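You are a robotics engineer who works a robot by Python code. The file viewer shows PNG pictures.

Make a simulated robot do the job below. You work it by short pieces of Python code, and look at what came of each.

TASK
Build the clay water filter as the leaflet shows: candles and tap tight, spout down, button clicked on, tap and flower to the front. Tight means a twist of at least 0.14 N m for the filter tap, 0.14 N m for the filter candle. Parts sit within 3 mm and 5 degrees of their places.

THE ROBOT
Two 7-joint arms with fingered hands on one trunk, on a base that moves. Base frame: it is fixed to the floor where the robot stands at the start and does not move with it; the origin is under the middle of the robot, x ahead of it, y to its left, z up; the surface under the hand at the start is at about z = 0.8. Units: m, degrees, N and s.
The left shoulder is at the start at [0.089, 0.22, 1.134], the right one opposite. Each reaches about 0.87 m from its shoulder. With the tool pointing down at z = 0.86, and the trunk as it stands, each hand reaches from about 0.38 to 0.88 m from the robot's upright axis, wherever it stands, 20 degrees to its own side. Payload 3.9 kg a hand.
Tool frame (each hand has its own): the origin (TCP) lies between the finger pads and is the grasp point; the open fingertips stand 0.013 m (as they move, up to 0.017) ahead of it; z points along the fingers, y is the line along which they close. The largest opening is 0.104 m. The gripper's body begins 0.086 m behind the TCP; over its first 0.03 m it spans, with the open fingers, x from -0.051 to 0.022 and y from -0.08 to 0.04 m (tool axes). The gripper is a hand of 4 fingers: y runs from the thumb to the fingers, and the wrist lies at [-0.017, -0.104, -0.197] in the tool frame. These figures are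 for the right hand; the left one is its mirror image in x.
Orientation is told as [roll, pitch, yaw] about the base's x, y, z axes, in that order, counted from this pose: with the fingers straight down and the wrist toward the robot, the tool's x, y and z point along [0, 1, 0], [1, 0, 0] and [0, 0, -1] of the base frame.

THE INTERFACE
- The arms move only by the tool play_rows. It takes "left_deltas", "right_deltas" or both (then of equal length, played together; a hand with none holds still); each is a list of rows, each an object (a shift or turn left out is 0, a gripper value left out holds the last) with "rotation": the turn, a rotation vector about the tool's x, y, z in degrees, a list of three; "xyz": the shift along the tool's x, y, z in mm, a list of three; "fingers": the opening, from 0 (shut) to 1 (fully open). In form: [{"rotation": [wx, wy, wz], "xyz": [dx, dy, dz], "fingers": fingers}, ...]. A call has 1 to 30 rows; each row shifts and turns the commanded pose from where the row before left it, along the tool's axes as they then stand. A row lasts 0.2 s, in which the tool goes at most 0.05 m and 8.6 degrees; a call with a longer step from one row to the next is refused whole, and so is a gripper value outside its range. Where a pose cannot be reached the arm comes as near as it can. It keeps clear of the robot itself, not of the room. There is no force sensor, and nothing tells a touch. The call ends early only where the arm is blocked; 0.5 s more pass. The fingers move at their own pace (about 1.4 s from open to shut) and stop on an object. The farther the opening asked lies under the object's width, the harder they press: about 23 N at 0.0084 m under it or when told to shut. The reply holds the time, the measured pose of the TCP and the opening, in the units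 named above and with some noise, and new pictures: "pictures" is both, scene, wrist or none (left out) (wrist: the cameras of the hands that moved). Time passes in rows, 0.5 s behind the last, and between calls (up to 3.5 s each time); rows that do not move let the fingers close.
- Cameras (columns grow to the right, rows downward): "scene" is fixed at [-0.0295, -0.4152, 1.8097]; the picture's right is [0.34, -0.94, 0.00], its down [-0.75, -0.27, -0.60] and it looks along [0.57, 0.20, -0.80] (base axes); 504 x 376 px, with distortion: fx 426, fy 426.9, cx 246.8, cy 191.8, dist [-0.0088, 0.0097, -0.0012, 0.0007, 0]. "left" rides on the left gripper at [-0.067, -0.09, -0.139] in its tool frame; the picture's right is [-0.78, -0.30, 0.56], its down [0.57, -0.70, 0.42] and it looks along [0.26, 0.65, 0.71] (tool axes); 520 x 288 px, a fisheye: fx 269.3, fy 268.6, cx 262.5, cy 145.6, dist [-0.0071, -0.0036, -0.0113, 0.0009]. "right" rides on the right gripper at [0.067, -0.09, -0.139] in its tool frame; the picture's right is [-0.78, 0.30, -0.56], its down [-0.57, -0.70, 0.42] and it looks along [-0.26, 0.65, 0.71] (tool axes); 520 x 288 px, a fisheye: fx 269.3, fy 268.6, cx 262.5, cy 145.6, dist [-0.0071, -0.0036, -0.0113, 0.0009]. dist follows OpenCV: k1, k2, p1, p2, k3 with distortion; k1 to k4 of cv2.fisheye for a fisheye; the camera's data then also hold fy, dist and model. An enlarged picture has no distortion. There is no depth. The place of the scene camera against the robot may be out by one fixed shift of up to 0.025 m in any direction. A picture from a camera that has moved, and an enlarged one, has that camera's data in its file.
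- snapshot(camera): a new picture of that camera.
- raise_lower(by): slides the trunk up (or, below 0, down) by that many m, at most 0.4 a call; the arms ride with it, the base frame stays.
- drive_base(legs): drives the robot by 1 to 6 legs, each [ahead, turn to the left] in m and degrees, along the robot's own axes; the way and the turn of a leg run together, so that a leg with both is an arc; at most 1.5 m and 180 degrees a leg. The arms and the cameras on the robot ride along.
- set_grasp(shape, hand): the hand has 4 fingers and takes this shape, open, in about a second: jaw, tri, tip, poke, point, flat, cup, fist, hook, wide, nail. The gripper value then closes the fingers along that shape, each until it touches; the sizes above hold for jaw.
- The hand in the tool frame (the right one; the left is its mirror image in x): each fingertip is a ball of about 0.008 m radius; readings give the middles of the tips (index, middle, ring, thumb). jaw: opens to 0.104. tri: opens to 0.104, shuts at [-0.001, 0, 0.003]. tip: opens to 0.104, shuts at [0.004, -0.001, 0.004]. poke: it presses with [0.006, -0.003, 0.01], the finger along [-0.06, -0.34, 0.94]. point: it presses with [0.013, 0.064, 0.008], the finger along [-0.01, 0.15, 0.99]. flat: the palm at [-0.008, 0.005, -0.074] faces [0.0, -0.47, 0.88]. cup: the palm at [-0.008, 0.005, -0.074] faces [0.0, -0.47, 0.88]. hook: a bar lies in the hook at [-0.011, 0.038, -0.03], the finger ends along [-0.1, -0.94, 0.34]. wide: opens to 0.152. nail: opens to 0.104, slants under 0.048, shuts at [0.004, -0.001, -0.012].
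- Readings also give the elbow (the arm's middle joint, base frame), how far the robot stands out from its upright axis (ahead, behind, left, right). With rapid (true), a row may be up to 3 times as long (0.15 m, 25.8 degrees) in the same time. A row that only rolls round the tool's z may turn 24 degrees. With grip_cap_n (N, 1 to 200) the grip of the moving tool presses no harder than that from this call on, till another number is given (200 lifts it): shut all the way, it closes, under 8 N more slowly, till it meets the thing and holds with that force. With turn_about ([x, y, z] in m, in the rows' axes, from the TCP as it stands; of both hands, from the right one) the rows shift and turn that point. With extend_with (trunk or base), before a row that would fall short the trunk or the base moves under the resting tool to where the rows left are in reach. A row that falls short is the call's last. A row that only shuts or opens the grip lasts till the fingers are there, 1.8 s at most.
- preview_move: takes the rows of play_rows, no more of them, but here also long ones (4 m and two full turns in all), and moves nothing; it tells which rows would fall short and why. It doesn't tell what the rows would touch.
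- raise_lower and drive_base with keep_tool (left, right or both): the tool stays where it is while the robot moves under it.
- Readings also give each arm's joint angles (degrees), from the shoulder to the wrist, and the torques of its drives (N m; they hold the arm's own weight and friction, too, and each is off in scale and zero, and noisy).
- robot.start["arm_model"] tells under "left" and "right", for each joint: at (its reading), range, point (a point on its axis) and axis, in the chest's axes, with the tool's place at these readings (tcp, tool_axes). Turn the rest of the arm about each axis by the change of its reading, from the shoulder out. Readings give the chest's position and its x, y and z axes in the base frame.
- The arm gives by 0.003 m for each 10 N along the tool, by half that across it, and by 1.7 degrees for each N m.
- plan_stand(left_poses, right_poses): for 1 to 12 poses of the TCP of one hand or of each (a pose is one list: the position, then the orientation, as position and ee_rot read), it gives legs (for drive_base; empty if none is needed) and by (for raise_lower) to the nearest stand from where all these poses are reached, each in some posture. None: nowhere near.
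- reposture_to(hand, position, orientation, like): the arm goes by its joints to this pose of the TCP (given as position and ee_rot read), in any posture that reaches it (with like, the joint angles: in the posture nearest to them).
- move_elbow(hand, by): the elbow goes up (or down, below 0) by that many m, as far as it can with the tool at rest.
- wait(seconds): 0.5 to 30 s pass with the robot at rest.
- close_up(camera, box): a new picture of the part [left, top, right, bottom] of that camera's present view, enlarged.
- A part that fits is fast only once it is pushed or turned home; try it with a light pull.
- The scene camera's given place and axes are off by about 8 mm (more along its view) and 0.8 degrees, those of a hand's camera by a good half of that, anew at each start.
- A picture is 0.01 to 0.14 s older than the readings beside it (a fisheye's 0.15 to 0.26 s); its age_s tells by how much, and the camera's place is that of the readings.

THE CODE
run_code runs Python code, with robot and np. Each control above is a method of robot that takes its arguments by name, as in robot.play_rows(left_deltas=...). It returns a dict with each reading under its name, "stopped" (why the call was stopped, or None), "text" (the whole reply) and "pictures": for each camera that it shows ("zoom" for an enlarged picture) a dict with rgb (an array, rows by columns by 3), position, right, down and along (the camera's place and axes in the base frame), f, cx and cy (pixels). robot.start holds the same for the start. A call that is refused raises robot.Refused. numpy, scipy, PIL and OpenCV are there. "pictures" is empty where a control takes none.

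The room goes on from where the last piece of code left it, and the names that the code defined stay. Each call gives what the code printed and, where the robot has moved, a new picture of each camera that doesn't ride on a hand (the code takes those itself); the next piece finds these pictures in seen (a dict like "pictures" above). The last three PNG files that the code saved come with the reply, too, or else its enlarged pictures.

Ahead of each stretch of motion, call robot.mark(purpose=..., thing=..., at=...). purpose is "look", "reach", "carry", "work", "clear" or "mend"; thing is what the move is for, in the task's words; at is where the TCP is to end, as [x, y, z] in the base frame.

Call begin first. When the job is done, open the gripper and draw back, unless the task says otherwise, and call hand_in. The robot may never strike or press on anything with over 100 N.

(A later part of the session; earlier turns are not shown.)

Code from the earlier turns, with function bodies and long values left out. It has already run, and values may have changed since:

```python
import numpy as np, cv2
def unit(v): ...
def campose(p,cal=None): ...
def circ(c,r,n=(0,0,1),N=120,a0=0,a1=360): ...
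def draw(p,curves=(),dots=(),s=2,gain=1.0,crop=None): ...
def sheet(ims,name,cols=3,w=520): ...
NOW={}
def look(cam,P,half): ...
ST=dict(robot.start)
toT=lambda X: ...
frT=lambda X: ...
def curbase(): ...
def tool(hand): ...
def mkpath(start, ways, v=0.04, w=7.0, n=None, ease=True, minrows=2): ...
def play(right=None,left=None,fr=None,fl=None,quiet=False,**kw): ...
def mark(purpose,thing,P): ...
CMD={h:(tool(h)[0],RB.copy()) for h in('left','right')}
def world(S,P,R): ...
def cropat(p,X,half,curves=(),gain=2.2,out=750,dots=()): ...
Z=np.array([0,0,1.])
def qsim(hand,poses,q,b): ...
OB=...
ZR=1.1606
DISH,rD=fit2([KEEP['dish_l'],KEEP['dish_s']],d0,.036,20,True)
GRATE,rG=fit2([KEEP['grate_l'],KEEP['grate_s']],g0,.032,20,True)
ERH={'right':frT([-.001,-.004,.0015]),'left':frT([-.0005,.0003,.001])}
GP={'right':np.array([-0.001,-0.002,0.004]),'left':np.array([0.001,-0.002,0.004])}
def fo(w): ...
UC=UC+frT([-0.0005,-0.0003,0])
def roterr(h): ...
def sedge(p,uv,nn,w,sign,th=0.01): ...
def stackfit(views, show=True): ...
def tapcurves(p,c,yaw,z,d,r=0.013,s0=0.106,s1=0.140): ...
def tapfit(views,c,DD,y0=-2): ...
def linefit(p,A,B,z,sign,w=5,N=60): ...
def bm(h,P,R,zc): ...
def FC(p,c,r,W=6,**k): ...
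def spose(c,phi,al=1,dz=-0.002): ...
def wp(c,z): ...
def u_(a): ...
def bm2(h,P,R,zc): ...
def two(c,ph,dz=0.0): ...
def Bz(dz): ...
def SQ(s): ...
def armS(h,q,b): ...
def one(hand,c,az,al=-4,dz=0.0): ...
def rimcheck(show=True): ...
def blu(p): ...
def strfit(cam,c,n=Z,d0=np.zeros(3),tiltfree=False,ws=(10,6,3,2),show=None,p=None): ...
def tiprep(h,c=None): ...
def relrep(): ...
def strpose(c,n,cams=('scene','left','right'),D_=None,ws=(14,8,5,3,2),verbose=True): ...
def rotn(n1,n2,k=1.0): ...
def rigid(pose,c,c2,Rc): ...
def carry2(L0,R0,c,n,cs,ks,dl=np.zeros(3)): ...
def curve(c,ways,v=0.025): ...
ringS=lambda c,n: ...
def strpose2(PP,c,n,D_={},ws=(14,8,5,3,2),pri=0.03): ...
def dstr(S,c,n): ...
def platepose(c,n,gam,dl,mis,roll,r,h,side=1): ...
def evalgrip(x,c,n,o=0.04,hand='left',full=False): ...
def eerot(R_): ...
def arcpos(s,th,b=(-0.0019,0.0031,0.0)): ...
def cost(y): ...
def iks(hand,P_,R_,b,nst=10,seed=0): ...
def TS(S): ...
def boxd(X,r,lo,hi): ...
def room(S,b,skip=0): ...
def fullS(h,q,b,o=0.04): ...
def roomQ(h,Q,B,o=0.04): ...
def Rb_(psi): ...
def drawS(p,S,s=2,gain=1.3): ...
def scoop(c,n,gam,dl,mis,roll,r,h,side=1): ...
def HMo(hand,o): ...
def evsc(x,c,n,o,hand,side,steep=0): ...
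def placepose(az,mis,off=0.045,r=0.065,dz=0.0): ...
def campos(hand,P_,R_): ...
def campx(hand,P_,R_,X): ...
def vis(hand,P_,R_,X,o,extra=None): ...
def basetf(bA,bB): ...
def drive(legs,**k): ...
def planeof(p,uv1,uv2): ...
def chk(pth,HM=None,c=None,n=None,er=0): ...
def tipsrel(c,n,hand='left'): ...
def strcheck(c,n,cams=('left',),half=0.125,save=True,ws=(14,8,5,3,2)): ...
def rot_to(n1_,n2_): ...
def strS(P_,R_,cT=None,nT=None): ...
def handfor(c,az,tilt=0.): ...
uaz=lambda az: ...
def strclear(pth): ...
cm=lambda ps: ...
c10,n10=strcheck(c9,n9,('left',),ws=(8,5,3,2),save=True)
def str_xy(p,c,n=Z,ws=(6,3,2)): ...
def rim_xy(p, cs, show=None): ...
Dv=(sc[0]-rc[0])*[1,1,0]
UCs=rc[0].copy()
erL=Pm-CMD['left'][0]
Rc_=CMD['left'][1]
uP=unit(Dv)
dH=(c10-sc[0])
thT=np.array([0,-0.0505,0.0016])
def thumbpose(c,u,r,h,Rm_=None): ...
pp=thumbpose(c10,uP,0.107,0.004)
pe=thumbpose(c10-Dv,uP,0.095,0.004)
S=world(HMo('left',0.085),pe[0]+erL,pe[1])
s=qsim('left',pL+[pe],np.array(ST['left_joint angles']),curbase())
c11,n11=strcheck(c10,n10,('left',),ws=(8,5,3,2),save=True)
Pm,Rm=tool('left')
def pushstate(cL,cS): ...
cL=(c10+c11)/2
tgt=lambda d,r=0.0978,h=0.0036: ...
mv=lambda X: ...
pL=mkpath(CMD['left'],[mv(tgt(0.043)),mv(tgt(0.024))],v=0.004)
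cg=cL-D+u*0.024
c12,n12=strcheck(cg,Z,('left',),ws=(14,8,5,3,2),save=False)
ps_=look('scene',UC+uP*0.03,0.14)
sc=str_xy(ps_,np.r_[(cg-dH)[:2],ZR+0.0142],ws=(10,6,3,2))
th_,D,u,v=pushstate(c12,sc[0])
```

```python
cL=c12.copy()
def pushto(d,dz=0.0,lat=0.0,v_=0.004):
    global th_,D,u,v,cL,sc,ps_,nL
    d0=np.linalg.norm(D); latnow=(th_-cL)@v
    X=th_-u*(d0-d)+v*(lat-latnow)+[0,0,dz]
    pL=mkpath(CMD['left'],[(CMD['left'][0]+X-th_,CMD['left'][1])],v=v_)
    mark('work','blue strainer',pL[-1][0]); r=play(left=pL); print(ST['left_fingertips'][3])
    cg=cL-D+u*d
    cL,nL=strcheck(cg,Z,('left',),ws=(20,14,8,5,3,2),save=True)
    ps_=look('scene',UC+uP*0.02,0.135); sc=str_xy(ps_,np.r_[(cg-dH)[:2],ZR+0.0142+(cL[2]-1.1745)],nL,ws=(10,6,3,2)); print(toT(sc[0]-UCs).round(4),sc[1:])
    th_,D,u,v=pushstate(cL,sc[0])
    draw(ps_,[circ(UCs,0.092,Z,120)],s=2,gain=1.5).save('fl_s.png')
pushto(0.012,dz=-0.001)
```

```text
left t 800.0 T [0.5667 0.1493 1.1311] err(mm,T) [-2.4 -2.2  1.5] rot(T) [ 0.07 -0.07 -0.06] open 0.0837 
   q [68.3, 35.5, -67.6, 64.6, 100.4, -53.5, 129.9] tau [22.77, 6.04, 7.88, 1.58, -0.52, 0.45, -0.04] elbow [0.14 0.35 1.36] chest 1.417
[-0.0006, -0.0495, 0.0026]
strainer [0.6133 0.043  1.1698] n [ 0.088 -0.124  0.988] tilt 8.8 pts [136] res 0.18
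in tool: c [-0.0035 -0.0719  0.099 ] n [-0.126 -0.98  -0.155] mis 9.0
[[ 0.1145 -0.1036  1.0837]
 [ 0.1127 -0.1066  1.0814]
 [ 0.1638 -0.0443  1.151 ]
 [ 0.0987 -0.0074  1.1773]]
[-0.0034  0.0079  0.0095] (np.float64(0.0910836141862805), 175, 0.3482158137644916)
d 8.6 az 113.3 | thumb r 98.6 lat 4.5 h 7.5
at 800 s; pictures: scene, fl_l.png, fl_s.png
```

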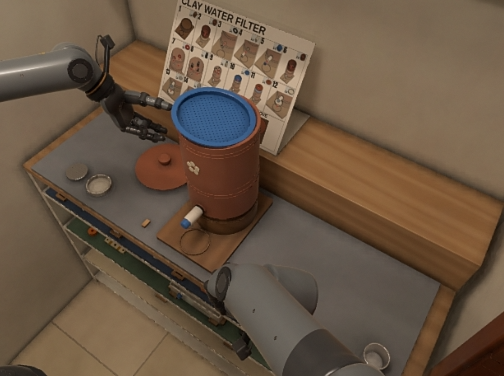

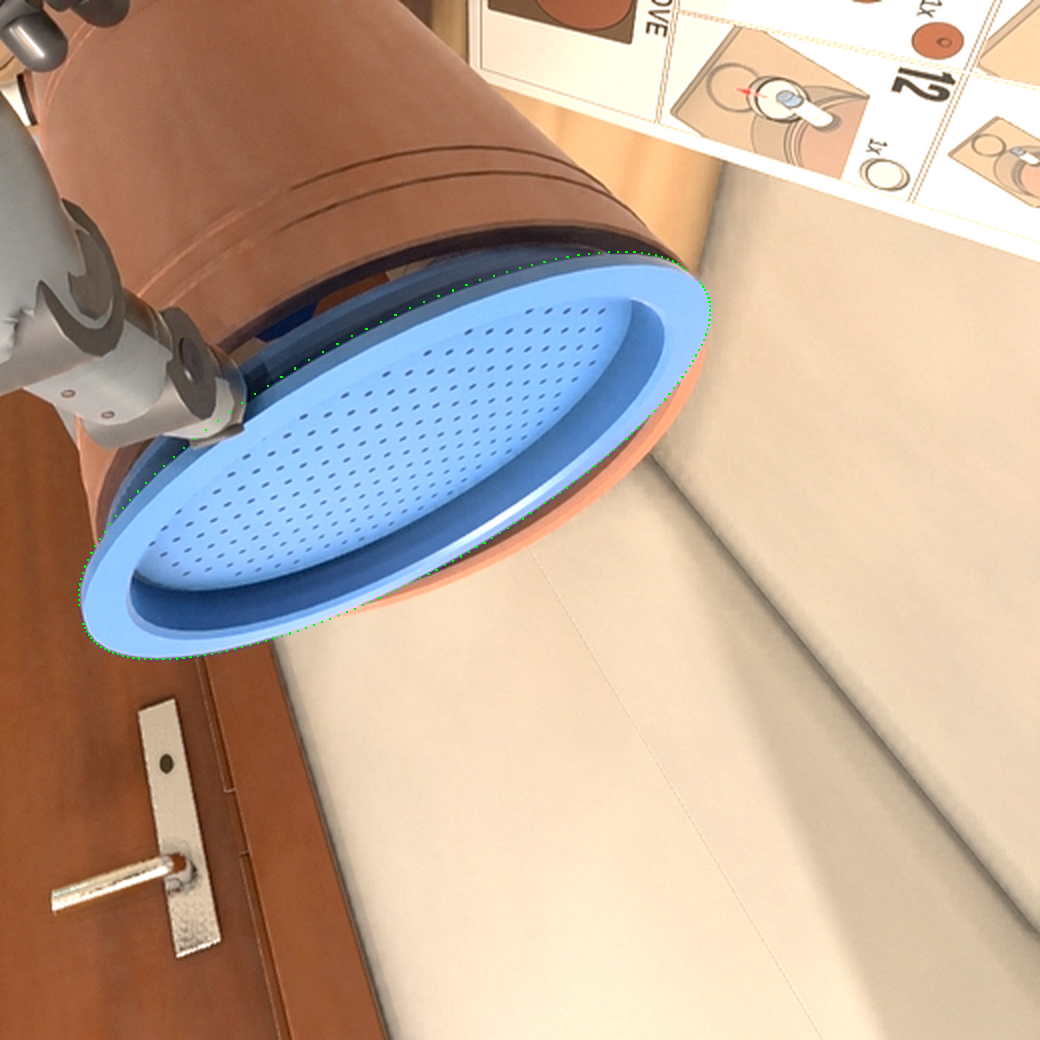

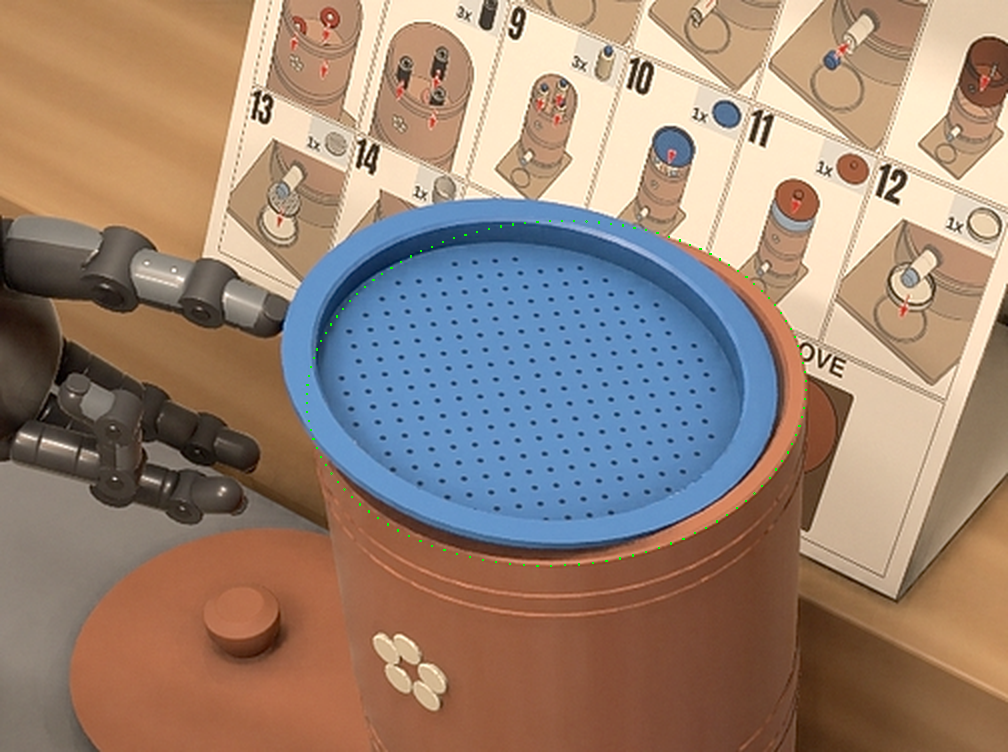

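```python
UCh=np.r_[(UCs+dH)[:2],0]   # pot axis in the hand's own frame
def thw(az,r,z): return (CMD['left'][0]+(UCh+uaz(az)*r+[0,0,z])-th_,CMD['left'][1])
print('thumb now',np.linalg.norm((th_-UCh)[:2]),np.degrees(np.arctan2(*toT(th_-UCh)[[1,0]])),th_[2])
p1=mkpath(CMD['left'],[thw(117,0.1125,1.183),thw(118,0.108,1.1945),thw(118,0.0985,1.1945)],v=0.007)
p2=mkpath(p1[-1],[thw(118,0.096,1.189),thw(118,0.0905,1.1805),thw(118,0.088,1.179)],v=0.003)
print(len(p1),len(p2))
Pm,Rm=tool('left'); erL=Pm-CMD['left'][0]
print([round(1e3*dstr(np.array([[*(P_+erL+Rm@np.array(ST['left_fingertips'][3])),0.0065]]),cL,nL)[0],1) for P_,R_ in p1+p2])
print('hand to pot',min(OB['pots'](world(HMo('left',0.085),P_+erL,R_)) for P_,R_ in p1+p2))
mark('work','blue strainer',p2[-1][0])
r=play(left=p1+p2); print(ST['left_fingertips'][3])
cL,nL=strcheck(UCh+[0,0,ZR+0.004],Z,('left',),ws=(24,14,8,5,3,2),save=True)
ps_=look('scene',UC,0.125); sc=str_xy(ps_,np.r_[UCs[:2],cL[2]],nL,ws=(10,6,3,2)); print(toT(sc[0]-UCs).round(4),sc[1:])
draw(ps_,[circ(UCs,0.092,Z,120)],s=2,gain=1.5).save('fl_s.png')
```

```text
thumb now 0.10629802811677874 115.12533439002718 1.177341433148487
7 9
[np.float64(4.2), np.float64(7.4), np.float64(8.4), np.float64(9.0), np.float64(7.3), np.float64(5.0), np.float64(4.5), np.float64(3.6), np.float64(1.7), np.float64(-0.6), np.float64(-2.7), np.float64(-4.9), np.float64(-6.9), np.float64(-7.5), np.float64(-6.7), np.float64(-7.0)]
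hand to pot 0.010619235156193904
left t 804.0 T [0.5701 0.1312 1.1344] err(mm,T) [-2.8 -1.9  3.2] rot(T) [-0.19 -0.14 -0.05] open 0.0848 
   q [69.1, 33.3, -68.4, 63.6, 99.8, -52.6, 131.4] tau [20.68, 5.53, 6.48, 1.64, -0.34, 0.0, 0.0] elbow [0.14 0.34 1.36] chest 1.4212
[0.0002, -0.0527, 0.0022]
strainer [0.6147 0.0405 1.1706] n [ 0.047 -0.059  0.997] tilt 4.3 pts [144] res 0.2
in tool: c [-0.0077 -0.0641  0.0858] n [-0.116 -0.967 -0.226] mis 13.2
[[ 0.1063 -0.0913  1.087 ]
 [ 0.1058 -0.094   1.0846]
 [ 0.1532 -0.0281  1.1541]
 [ 0.0845  0.007   1.1838]]
[-0.0024  0.0039  0.01  ] (np.float64(0.09084760535114132), 172, 0.21856995340453905)
at 804 s; pictures: scene, fl_l.png, fl_s.png
```

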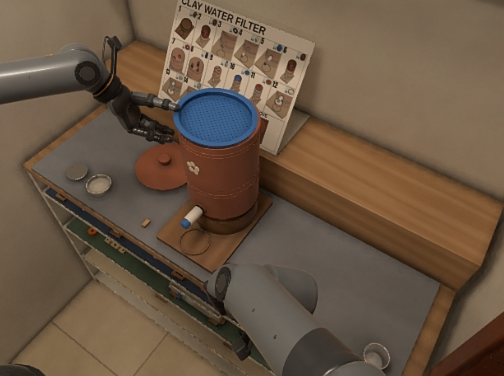

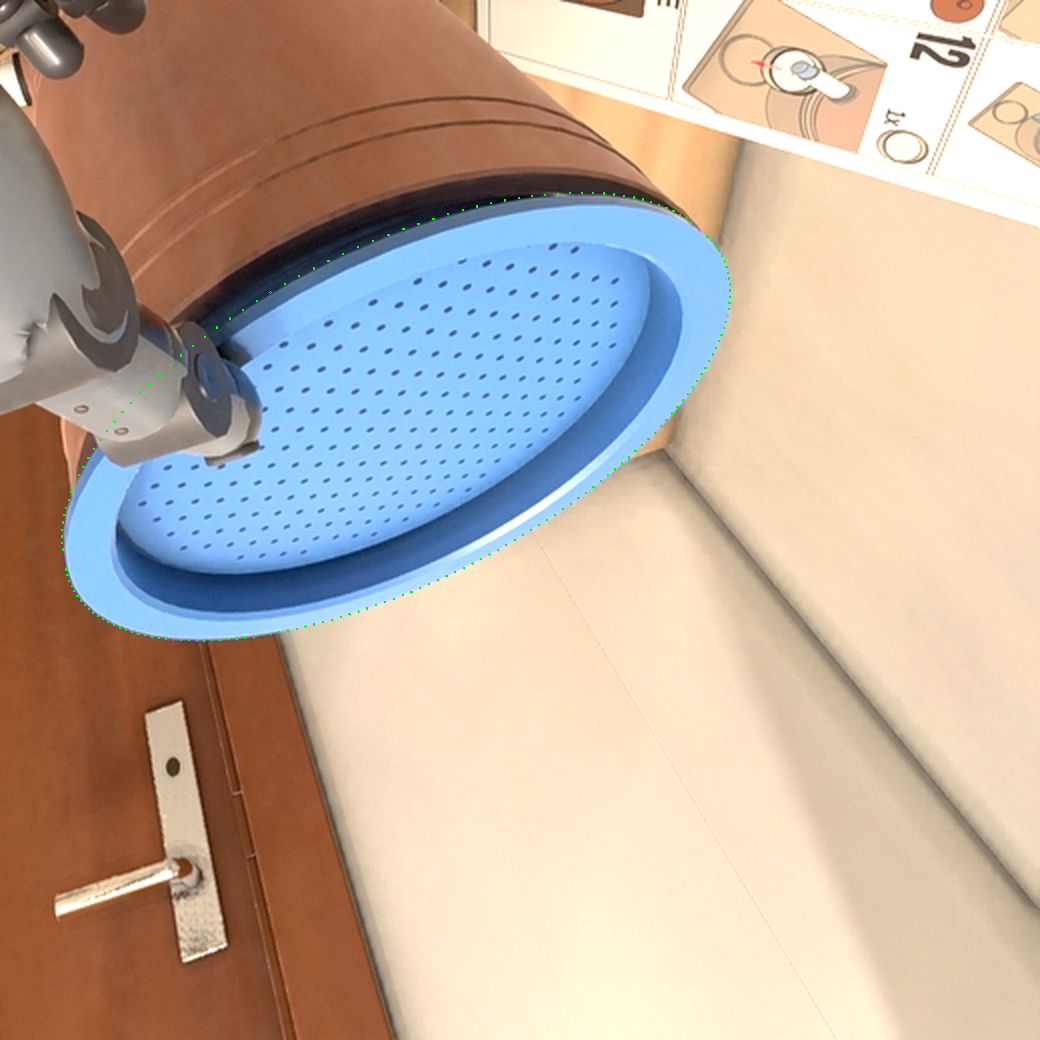

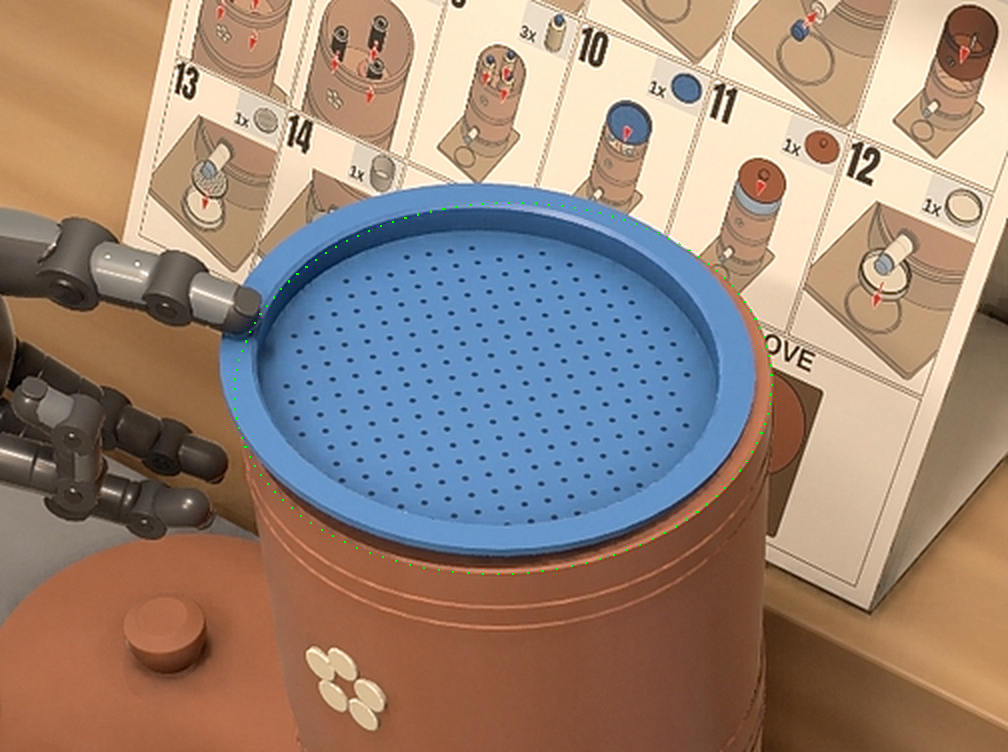

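```python
Pm,Rm=tool('left')
thN=np.array([0.0005,-0.0505,0.0028]); erN=frT([-0.0026,-0.0022,0.0013])
th_=CMD['left'][0]+erN+Rm@thN   # where the unloaded thumb would be
print('unloaded thumb',np.linalg.norm((th_-UCh)[:2]),th_[2])
p1=mkpath(CMD['left'],[thw(119,0.091,1.189),thw(123,0.106,1.188),thw(123,0.108,1.1785)],v=0.006)
p2=mkpath(p1[-1],[thw(123,0.0965,1.178)],v=0.003)
print([round(1e3*dstr(np.array([[*(P_+erN+Rm@thN),0.0060]]),cL,nL)[0],1) for P_,R_ in p1+p2])
mark('work','blue strainer',p2[-1][0])
r=play(left=p1+p2); print(ST['left_fingertips'][3])
cL,nL=strcheck(UCh+[0,0,ZR+0.004],Z,('left',),ws=(24,14,8,5,3,2),save=True)
ps_=look('scene',UC,0.125); sc=str_xy(ps_,np.r_[UCs[:2],cL[2]],nL,ws=(10,6,3,2)); print(toT(sc[0]-UCs).round(4),sc[1:])
draw(ps_,[circ(UCs,0.092,Z,120)],s=2,gain=1.5).save('fl_s.png')
```

```text
unloaded thumb 0.08794486480451433 1.179671223381645
[np.float64(-0.8), np.float64(3.6), np.float64(5.9), np.float64(5.5), np.float64(6.8), np.float64(9.0), np.float64(8.5), np.float64(7.2), np.float64(6.9), np.float64(5.9), np.float64(3.9), np.float64(1.2), np.float64(-1.6), np.float64(-3.6), np.float64(-4.5)]
left t 807.5 T [0.5599 0.1341 1.1312] err(mm,T) [-2.8 -2.8  1.6] rot(T) [ 0.02 -0.06 -0.13] open 0.0858 
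   q [67.8, 35.7, -68.4, 67.7, 98.5, -52.0, 133.1] tau [22.28, 6.5, 8.08, 2.2, -0.43, 0.55, -0.03] elbow [0.13 0.36 1.36] chest 1.4212
[0.0004, -0.0509, 0.0033]
strainer [0.6175 0.0354 1.1634] n [-0.    -0.002  1.   ] tilt 0.1 pts [168] res 0.2
in tool: c [-0.016  -0.0637  0.0989] n [-0.096 -0.949 -0.3  ] mis 17.5
[[ 0.1244 -0.0798  1.0838]
 [ 0.126  -0.0821  1.0815]
 [ 0.1691 -0.0125  1.1511]
 [ 0.0967  0.015   1.1785]]
[0.0018 0.0003 0.0028] (np.float64(0.09055801895162427), 180, 0.20678606976431718)
at 808 s; pictures: scene, fl_l.png, fl_s.png
```

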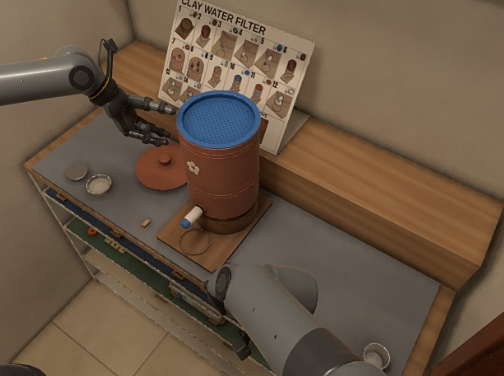

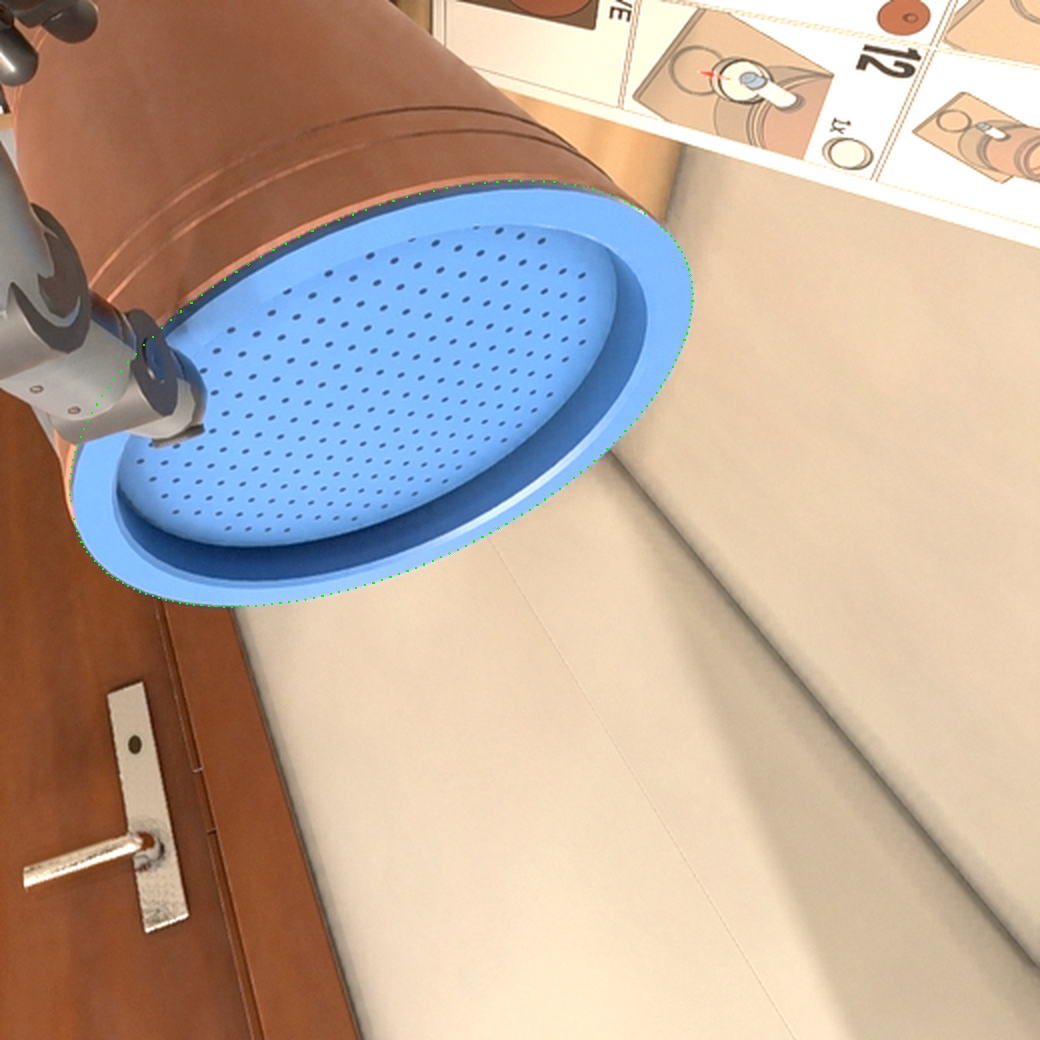

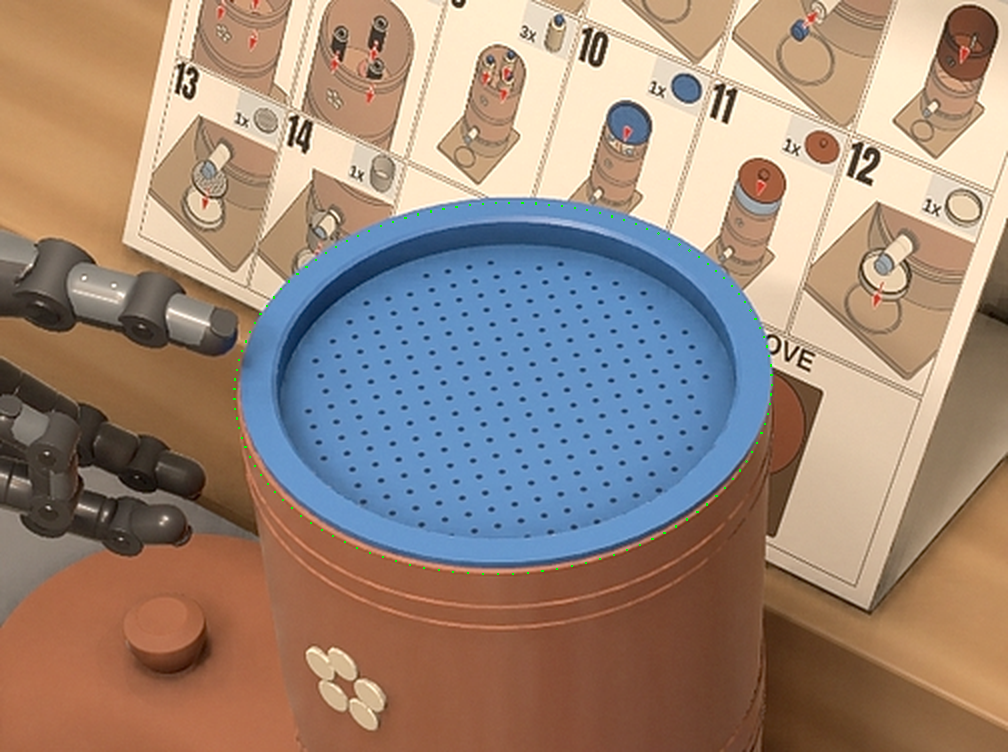

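```python
NOW.clear()
CUP0=frT([0.465,-0.495,0.845]); LID0=frT([0.6443,0.2691,0.835])
ims=[]
for P_,hf in [(DISH,0.045),(GRATE,0.045),(CUP0,0.055),(LID0,0.1),(frT([0.4855,0.0325,0.86]),0.08)]:
    p=look('scene',np.asarray(P_,float),hf); ims.append(draw(p,[],s=1.3,gain=1.5))
sheet(ims,'parts.png',3,640)
p=look('left',frT([0.80,-0.02,1.06]),0.09); draw(p,[],s=2,gain=1.2).save('leaf1.png')
p=look('scene',frT([0.80,0.10,1.09]),0.17); draw(p,[],s=2,gain=1.3).save('leaf2.png')
print(toT(DISH),toT(GRATE))
```

```text
[0.4786 0.3823 0.8296] [0.4767 0.4742 0.8256]
at 808 s; pictures: parts.png, leaf1.png, leaf2.png
```

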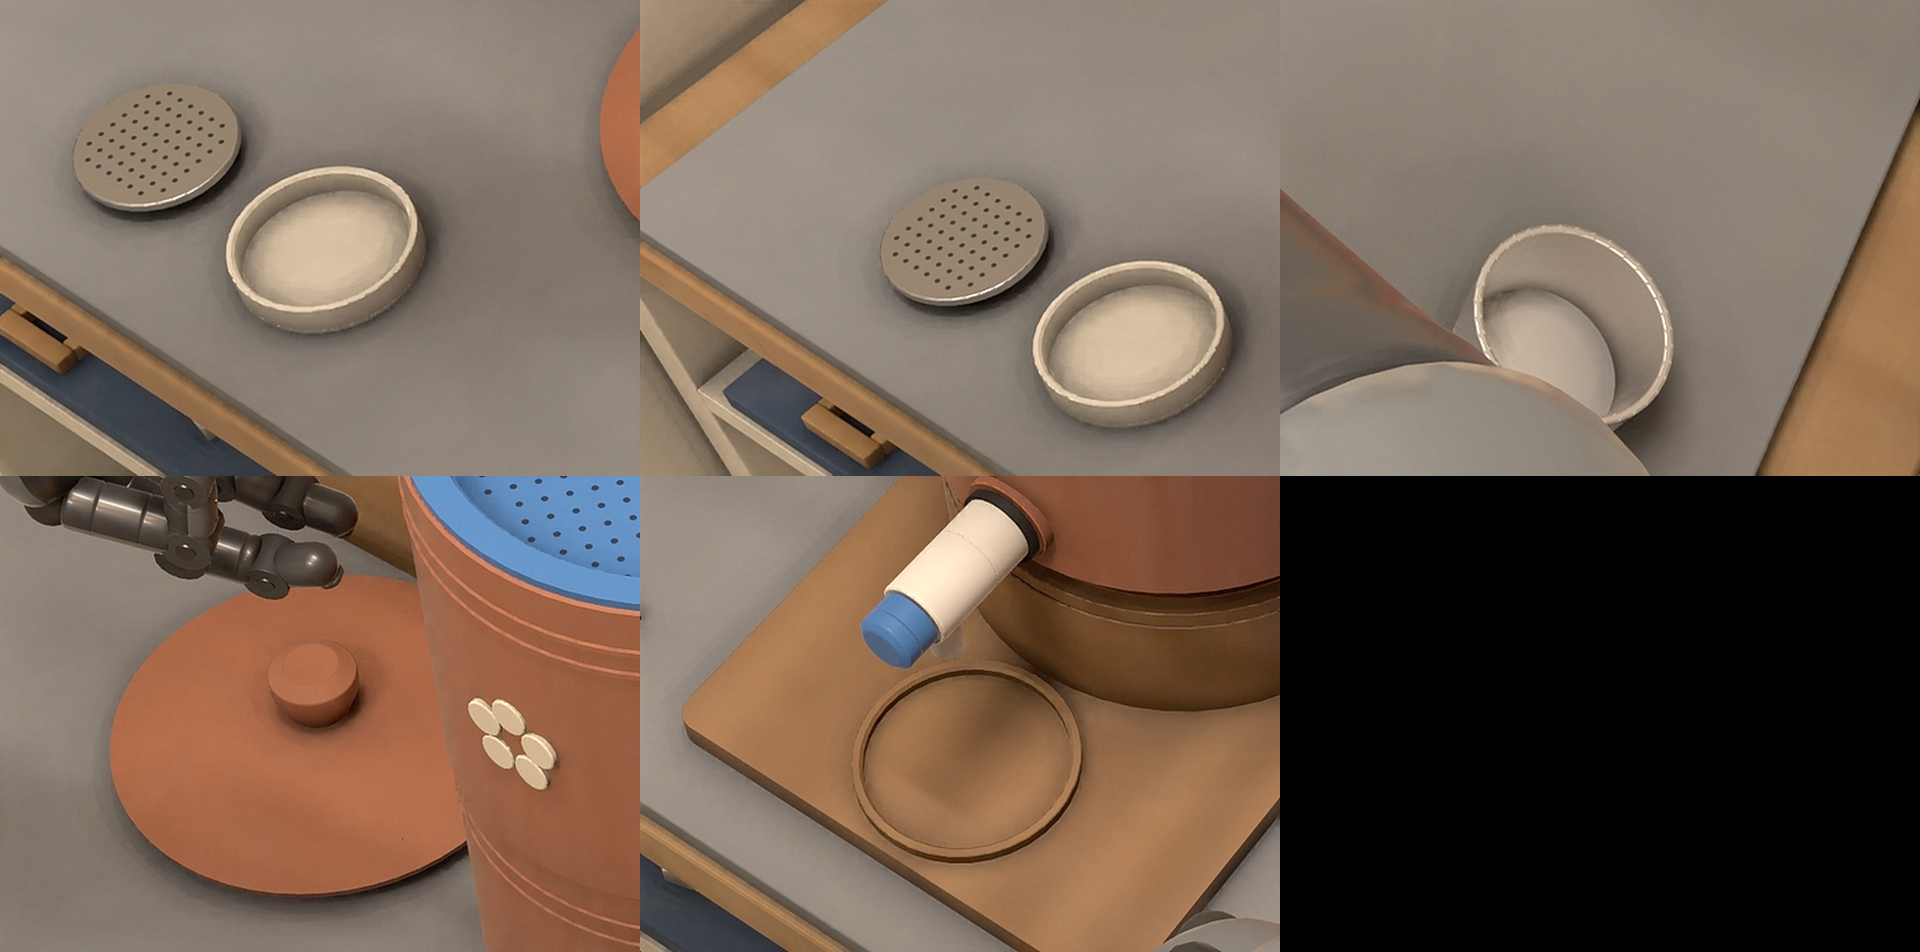

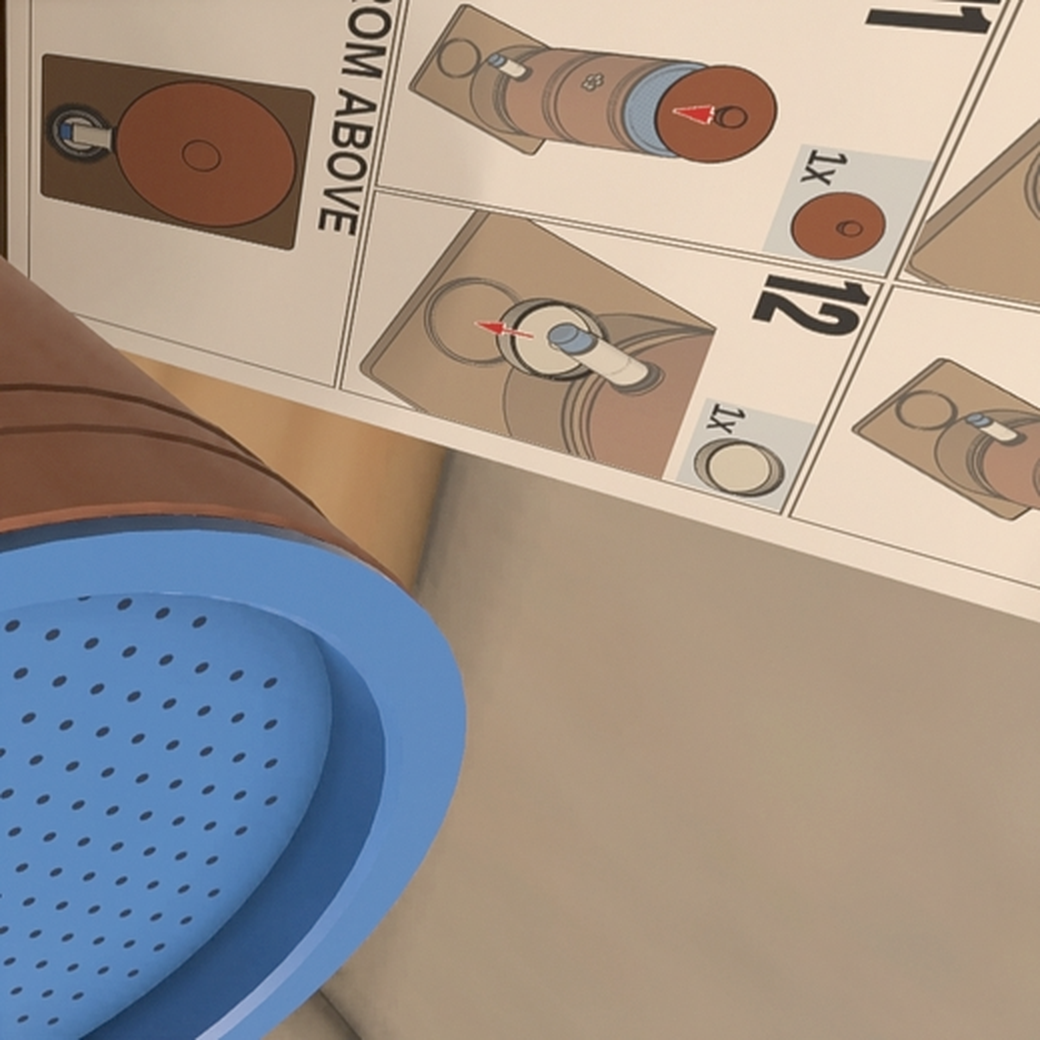

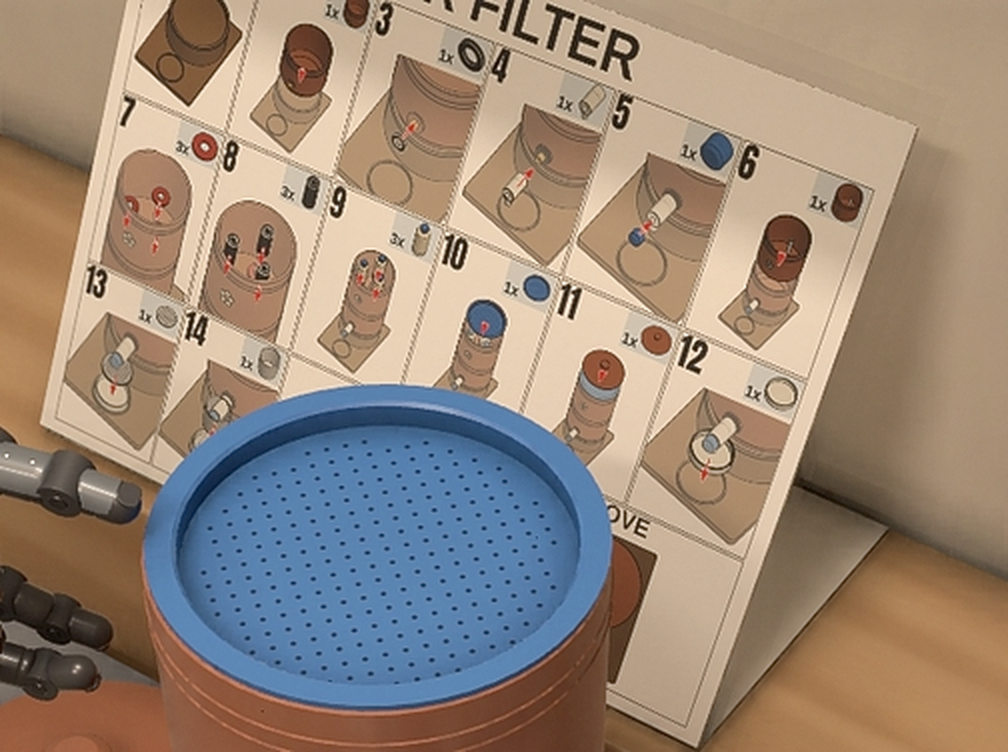

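```python
ims=[]
for cam,P_,hf in [('right',GRATE,0.03),('right',DISH,0.035),('right',LID0,0.06),('left',LID0,0.1),('right',frT([0.4855,0.0325,0.87]),0.07),('left',CUP0,0.05)]:
    try:
        p=look(cam,np.asarray(P_,float),hf); ims.append(draw(p,[],s=1.2,gain=1.5))
    except Exception as e: print(cam,e)
sheet(ims,'parts.png',3,620)
print(OB.keys(), GP, ERH)
import inspect
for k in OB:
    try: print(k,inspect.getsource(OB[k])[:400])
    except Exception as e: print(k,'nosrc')
```

```text
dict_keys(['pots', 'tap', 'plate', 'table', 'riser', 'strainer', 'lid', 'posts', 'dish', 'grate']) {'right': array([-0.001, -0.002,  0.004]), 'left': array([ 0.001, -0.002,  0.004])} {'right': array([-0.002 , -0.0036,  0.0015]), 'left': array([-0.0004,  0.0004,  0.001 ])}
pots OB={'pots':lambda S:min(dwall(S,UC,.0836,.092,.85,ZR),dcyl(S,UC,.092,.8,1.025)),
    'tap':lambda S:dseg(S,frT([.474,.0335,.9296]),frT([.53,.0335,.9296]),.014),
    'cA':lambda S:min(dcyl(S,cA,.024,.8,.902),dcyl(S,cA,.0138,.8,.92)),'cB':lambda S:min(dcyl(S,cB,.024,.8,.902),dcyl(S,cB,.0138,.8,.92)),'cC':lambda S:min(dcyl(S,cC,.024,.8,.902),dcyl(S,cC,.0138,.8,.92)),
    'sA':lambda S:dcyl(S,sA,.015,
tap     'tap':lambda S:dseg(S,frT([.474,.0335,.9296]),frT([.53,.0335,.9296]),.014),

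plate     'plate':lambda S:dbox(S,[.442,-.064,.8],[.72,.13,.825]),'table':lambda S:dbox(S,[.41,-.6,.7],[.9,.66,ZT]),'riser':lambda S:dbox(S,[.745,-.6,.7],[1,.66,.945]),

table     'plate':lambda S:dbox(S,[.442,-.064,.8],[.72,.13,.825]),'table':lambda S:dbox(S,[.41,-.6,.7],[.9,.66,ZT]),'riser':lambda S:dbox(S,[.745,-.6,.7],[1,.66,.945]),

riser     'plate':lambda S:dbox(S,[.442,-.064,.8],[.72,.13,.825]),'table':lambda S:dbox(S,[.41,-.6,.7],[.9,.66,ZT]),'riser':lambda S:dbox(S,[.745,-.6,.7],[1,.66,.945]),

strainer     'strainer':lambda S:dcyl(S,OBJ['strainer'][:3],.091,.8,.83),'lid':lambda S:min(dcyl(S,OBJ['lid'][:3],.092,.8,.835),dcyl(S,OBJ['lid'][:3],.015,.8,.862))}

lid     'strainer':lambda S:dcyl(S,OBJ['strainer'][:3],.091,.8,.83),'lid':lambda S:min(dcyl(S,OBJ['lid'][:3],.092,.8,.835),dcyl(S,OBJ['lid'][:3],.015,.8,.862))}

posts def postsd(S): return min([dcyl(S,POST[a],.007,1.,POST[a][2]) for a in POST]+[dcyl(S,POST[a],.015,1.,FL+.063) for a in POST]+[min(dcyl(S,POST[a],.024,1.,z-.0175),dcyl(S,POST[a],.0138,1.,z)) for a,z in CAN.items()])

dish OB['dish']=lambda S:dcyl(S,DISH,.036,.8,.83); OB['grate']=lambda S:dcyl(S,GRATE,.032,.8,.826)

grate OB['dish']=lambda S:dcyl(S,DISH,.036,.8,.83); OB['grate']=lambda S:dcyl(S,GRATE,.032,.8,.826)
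at 808 s; pictures: parts.png
```

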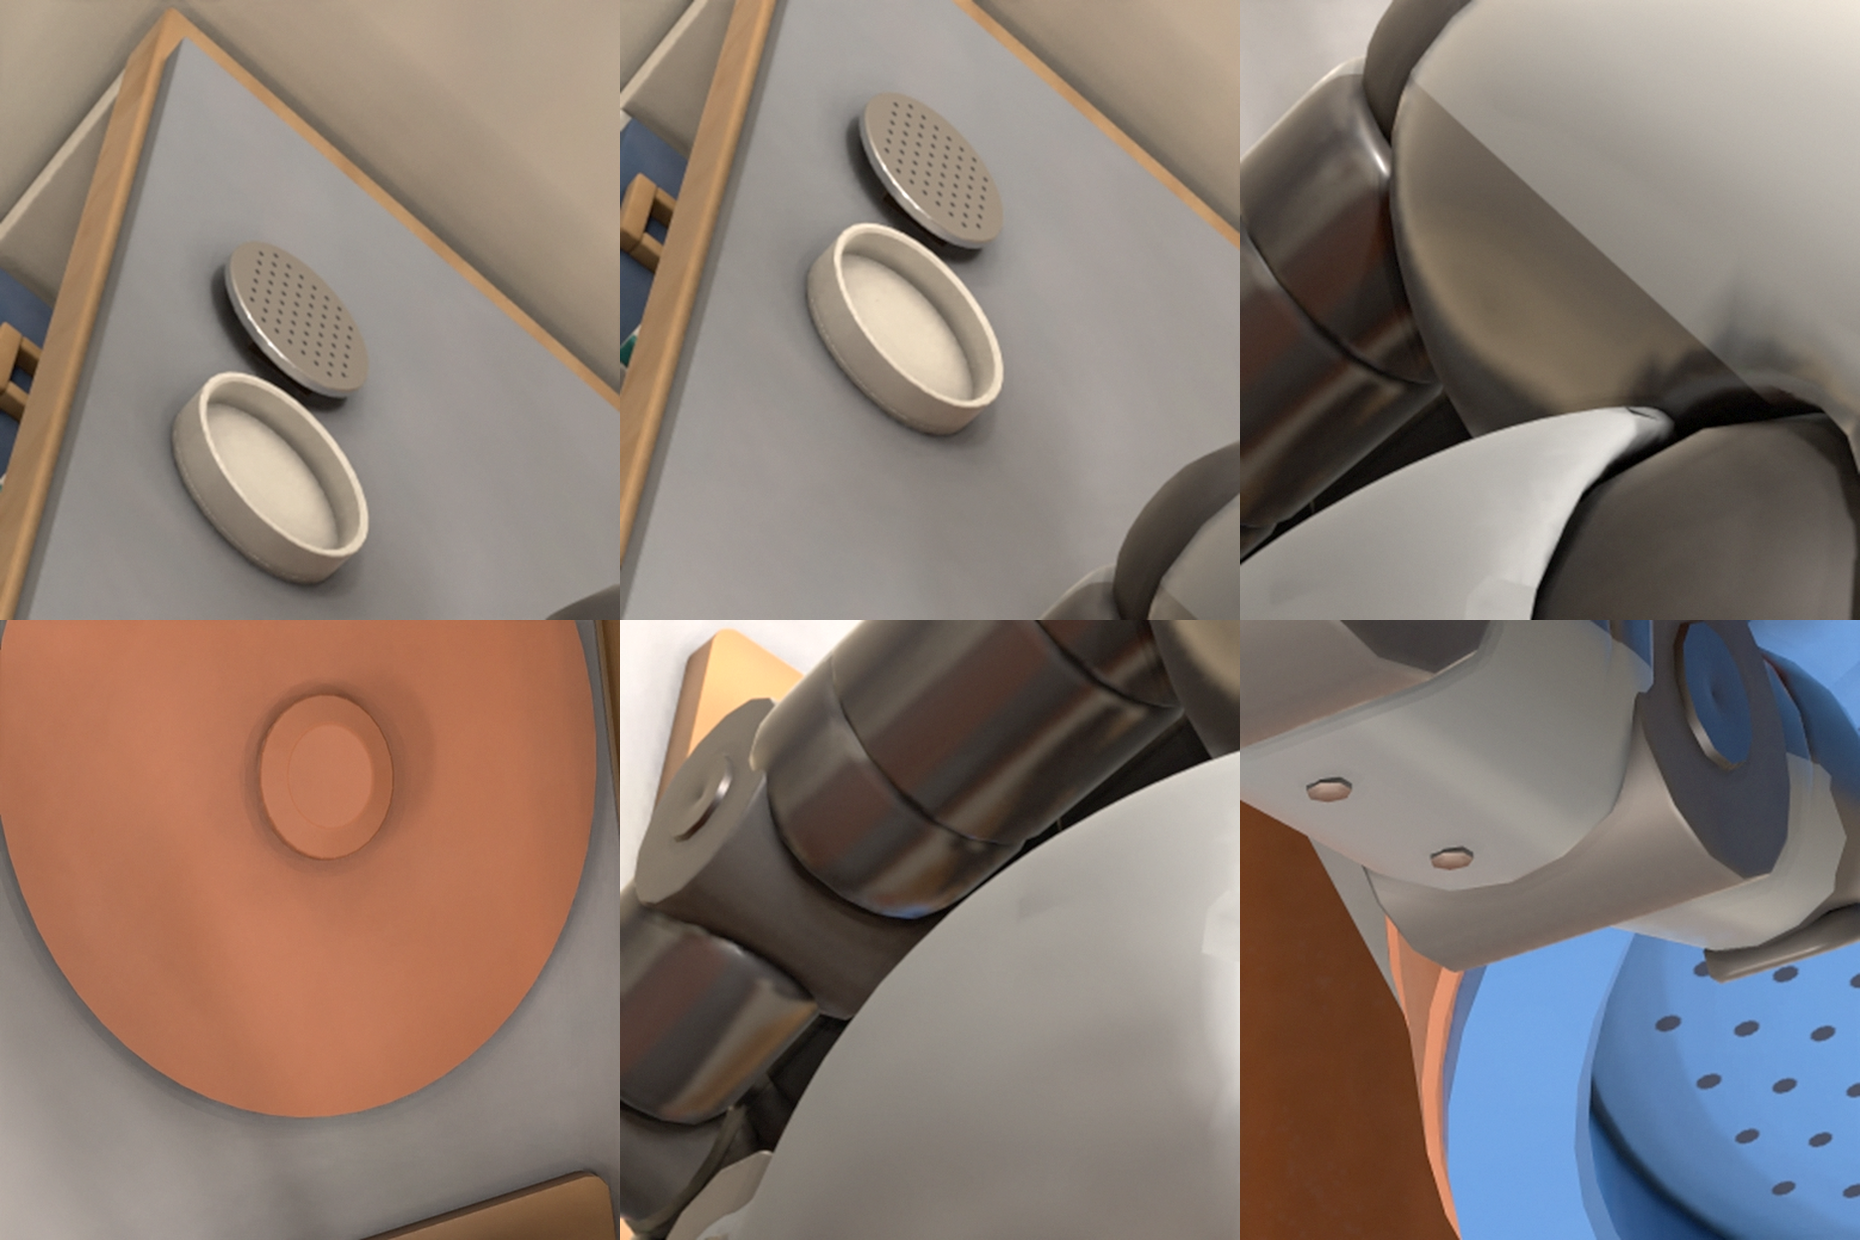

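```python
pl1=look('left',LID0+frT([0,0.02,0]),0.125); ps1=look('scene',LID0,0.1); plk=look('left',frT([0.6443,0.2691,0.858]),0.03); psk=look('scene',frT([0.6443,0.2691,0.858]),0.03)
pg=look('right',GRATE,0.03)
ims=[cropat(pg,GRATE,0.04,[],gain=4.5,out=620),cropat(psk,frT([0.6443,0.2691,0.852]),0.03,[circ(frT([0.6443,0.2691,0.86]),0.016,Z,40)],gain=1.6,out=620),cropat(plk,frT([0.6443,0.2691,0.858]),0.03,[circ(frT([0.6443,0.2691,0.86]),0.016,Z,40)],gain=1.6,out=620),
     draw(pl1,[circ(frT([0.6443,0.2691,0.8264]),0.092,Z,90)],s=1.2,gain=1.5),draw(ps1,[circ(frT([0.6443,0.2691,0.8264]),0.092,Z,90)],s=1.2,gain=1.5)]
sheet(ims,'parts.png',3,620)
print(toT(campose(pl1)[0]))
```

```text
[0.5667 0.2524 1.2641]
at 808 s; pictures: parts.png
```

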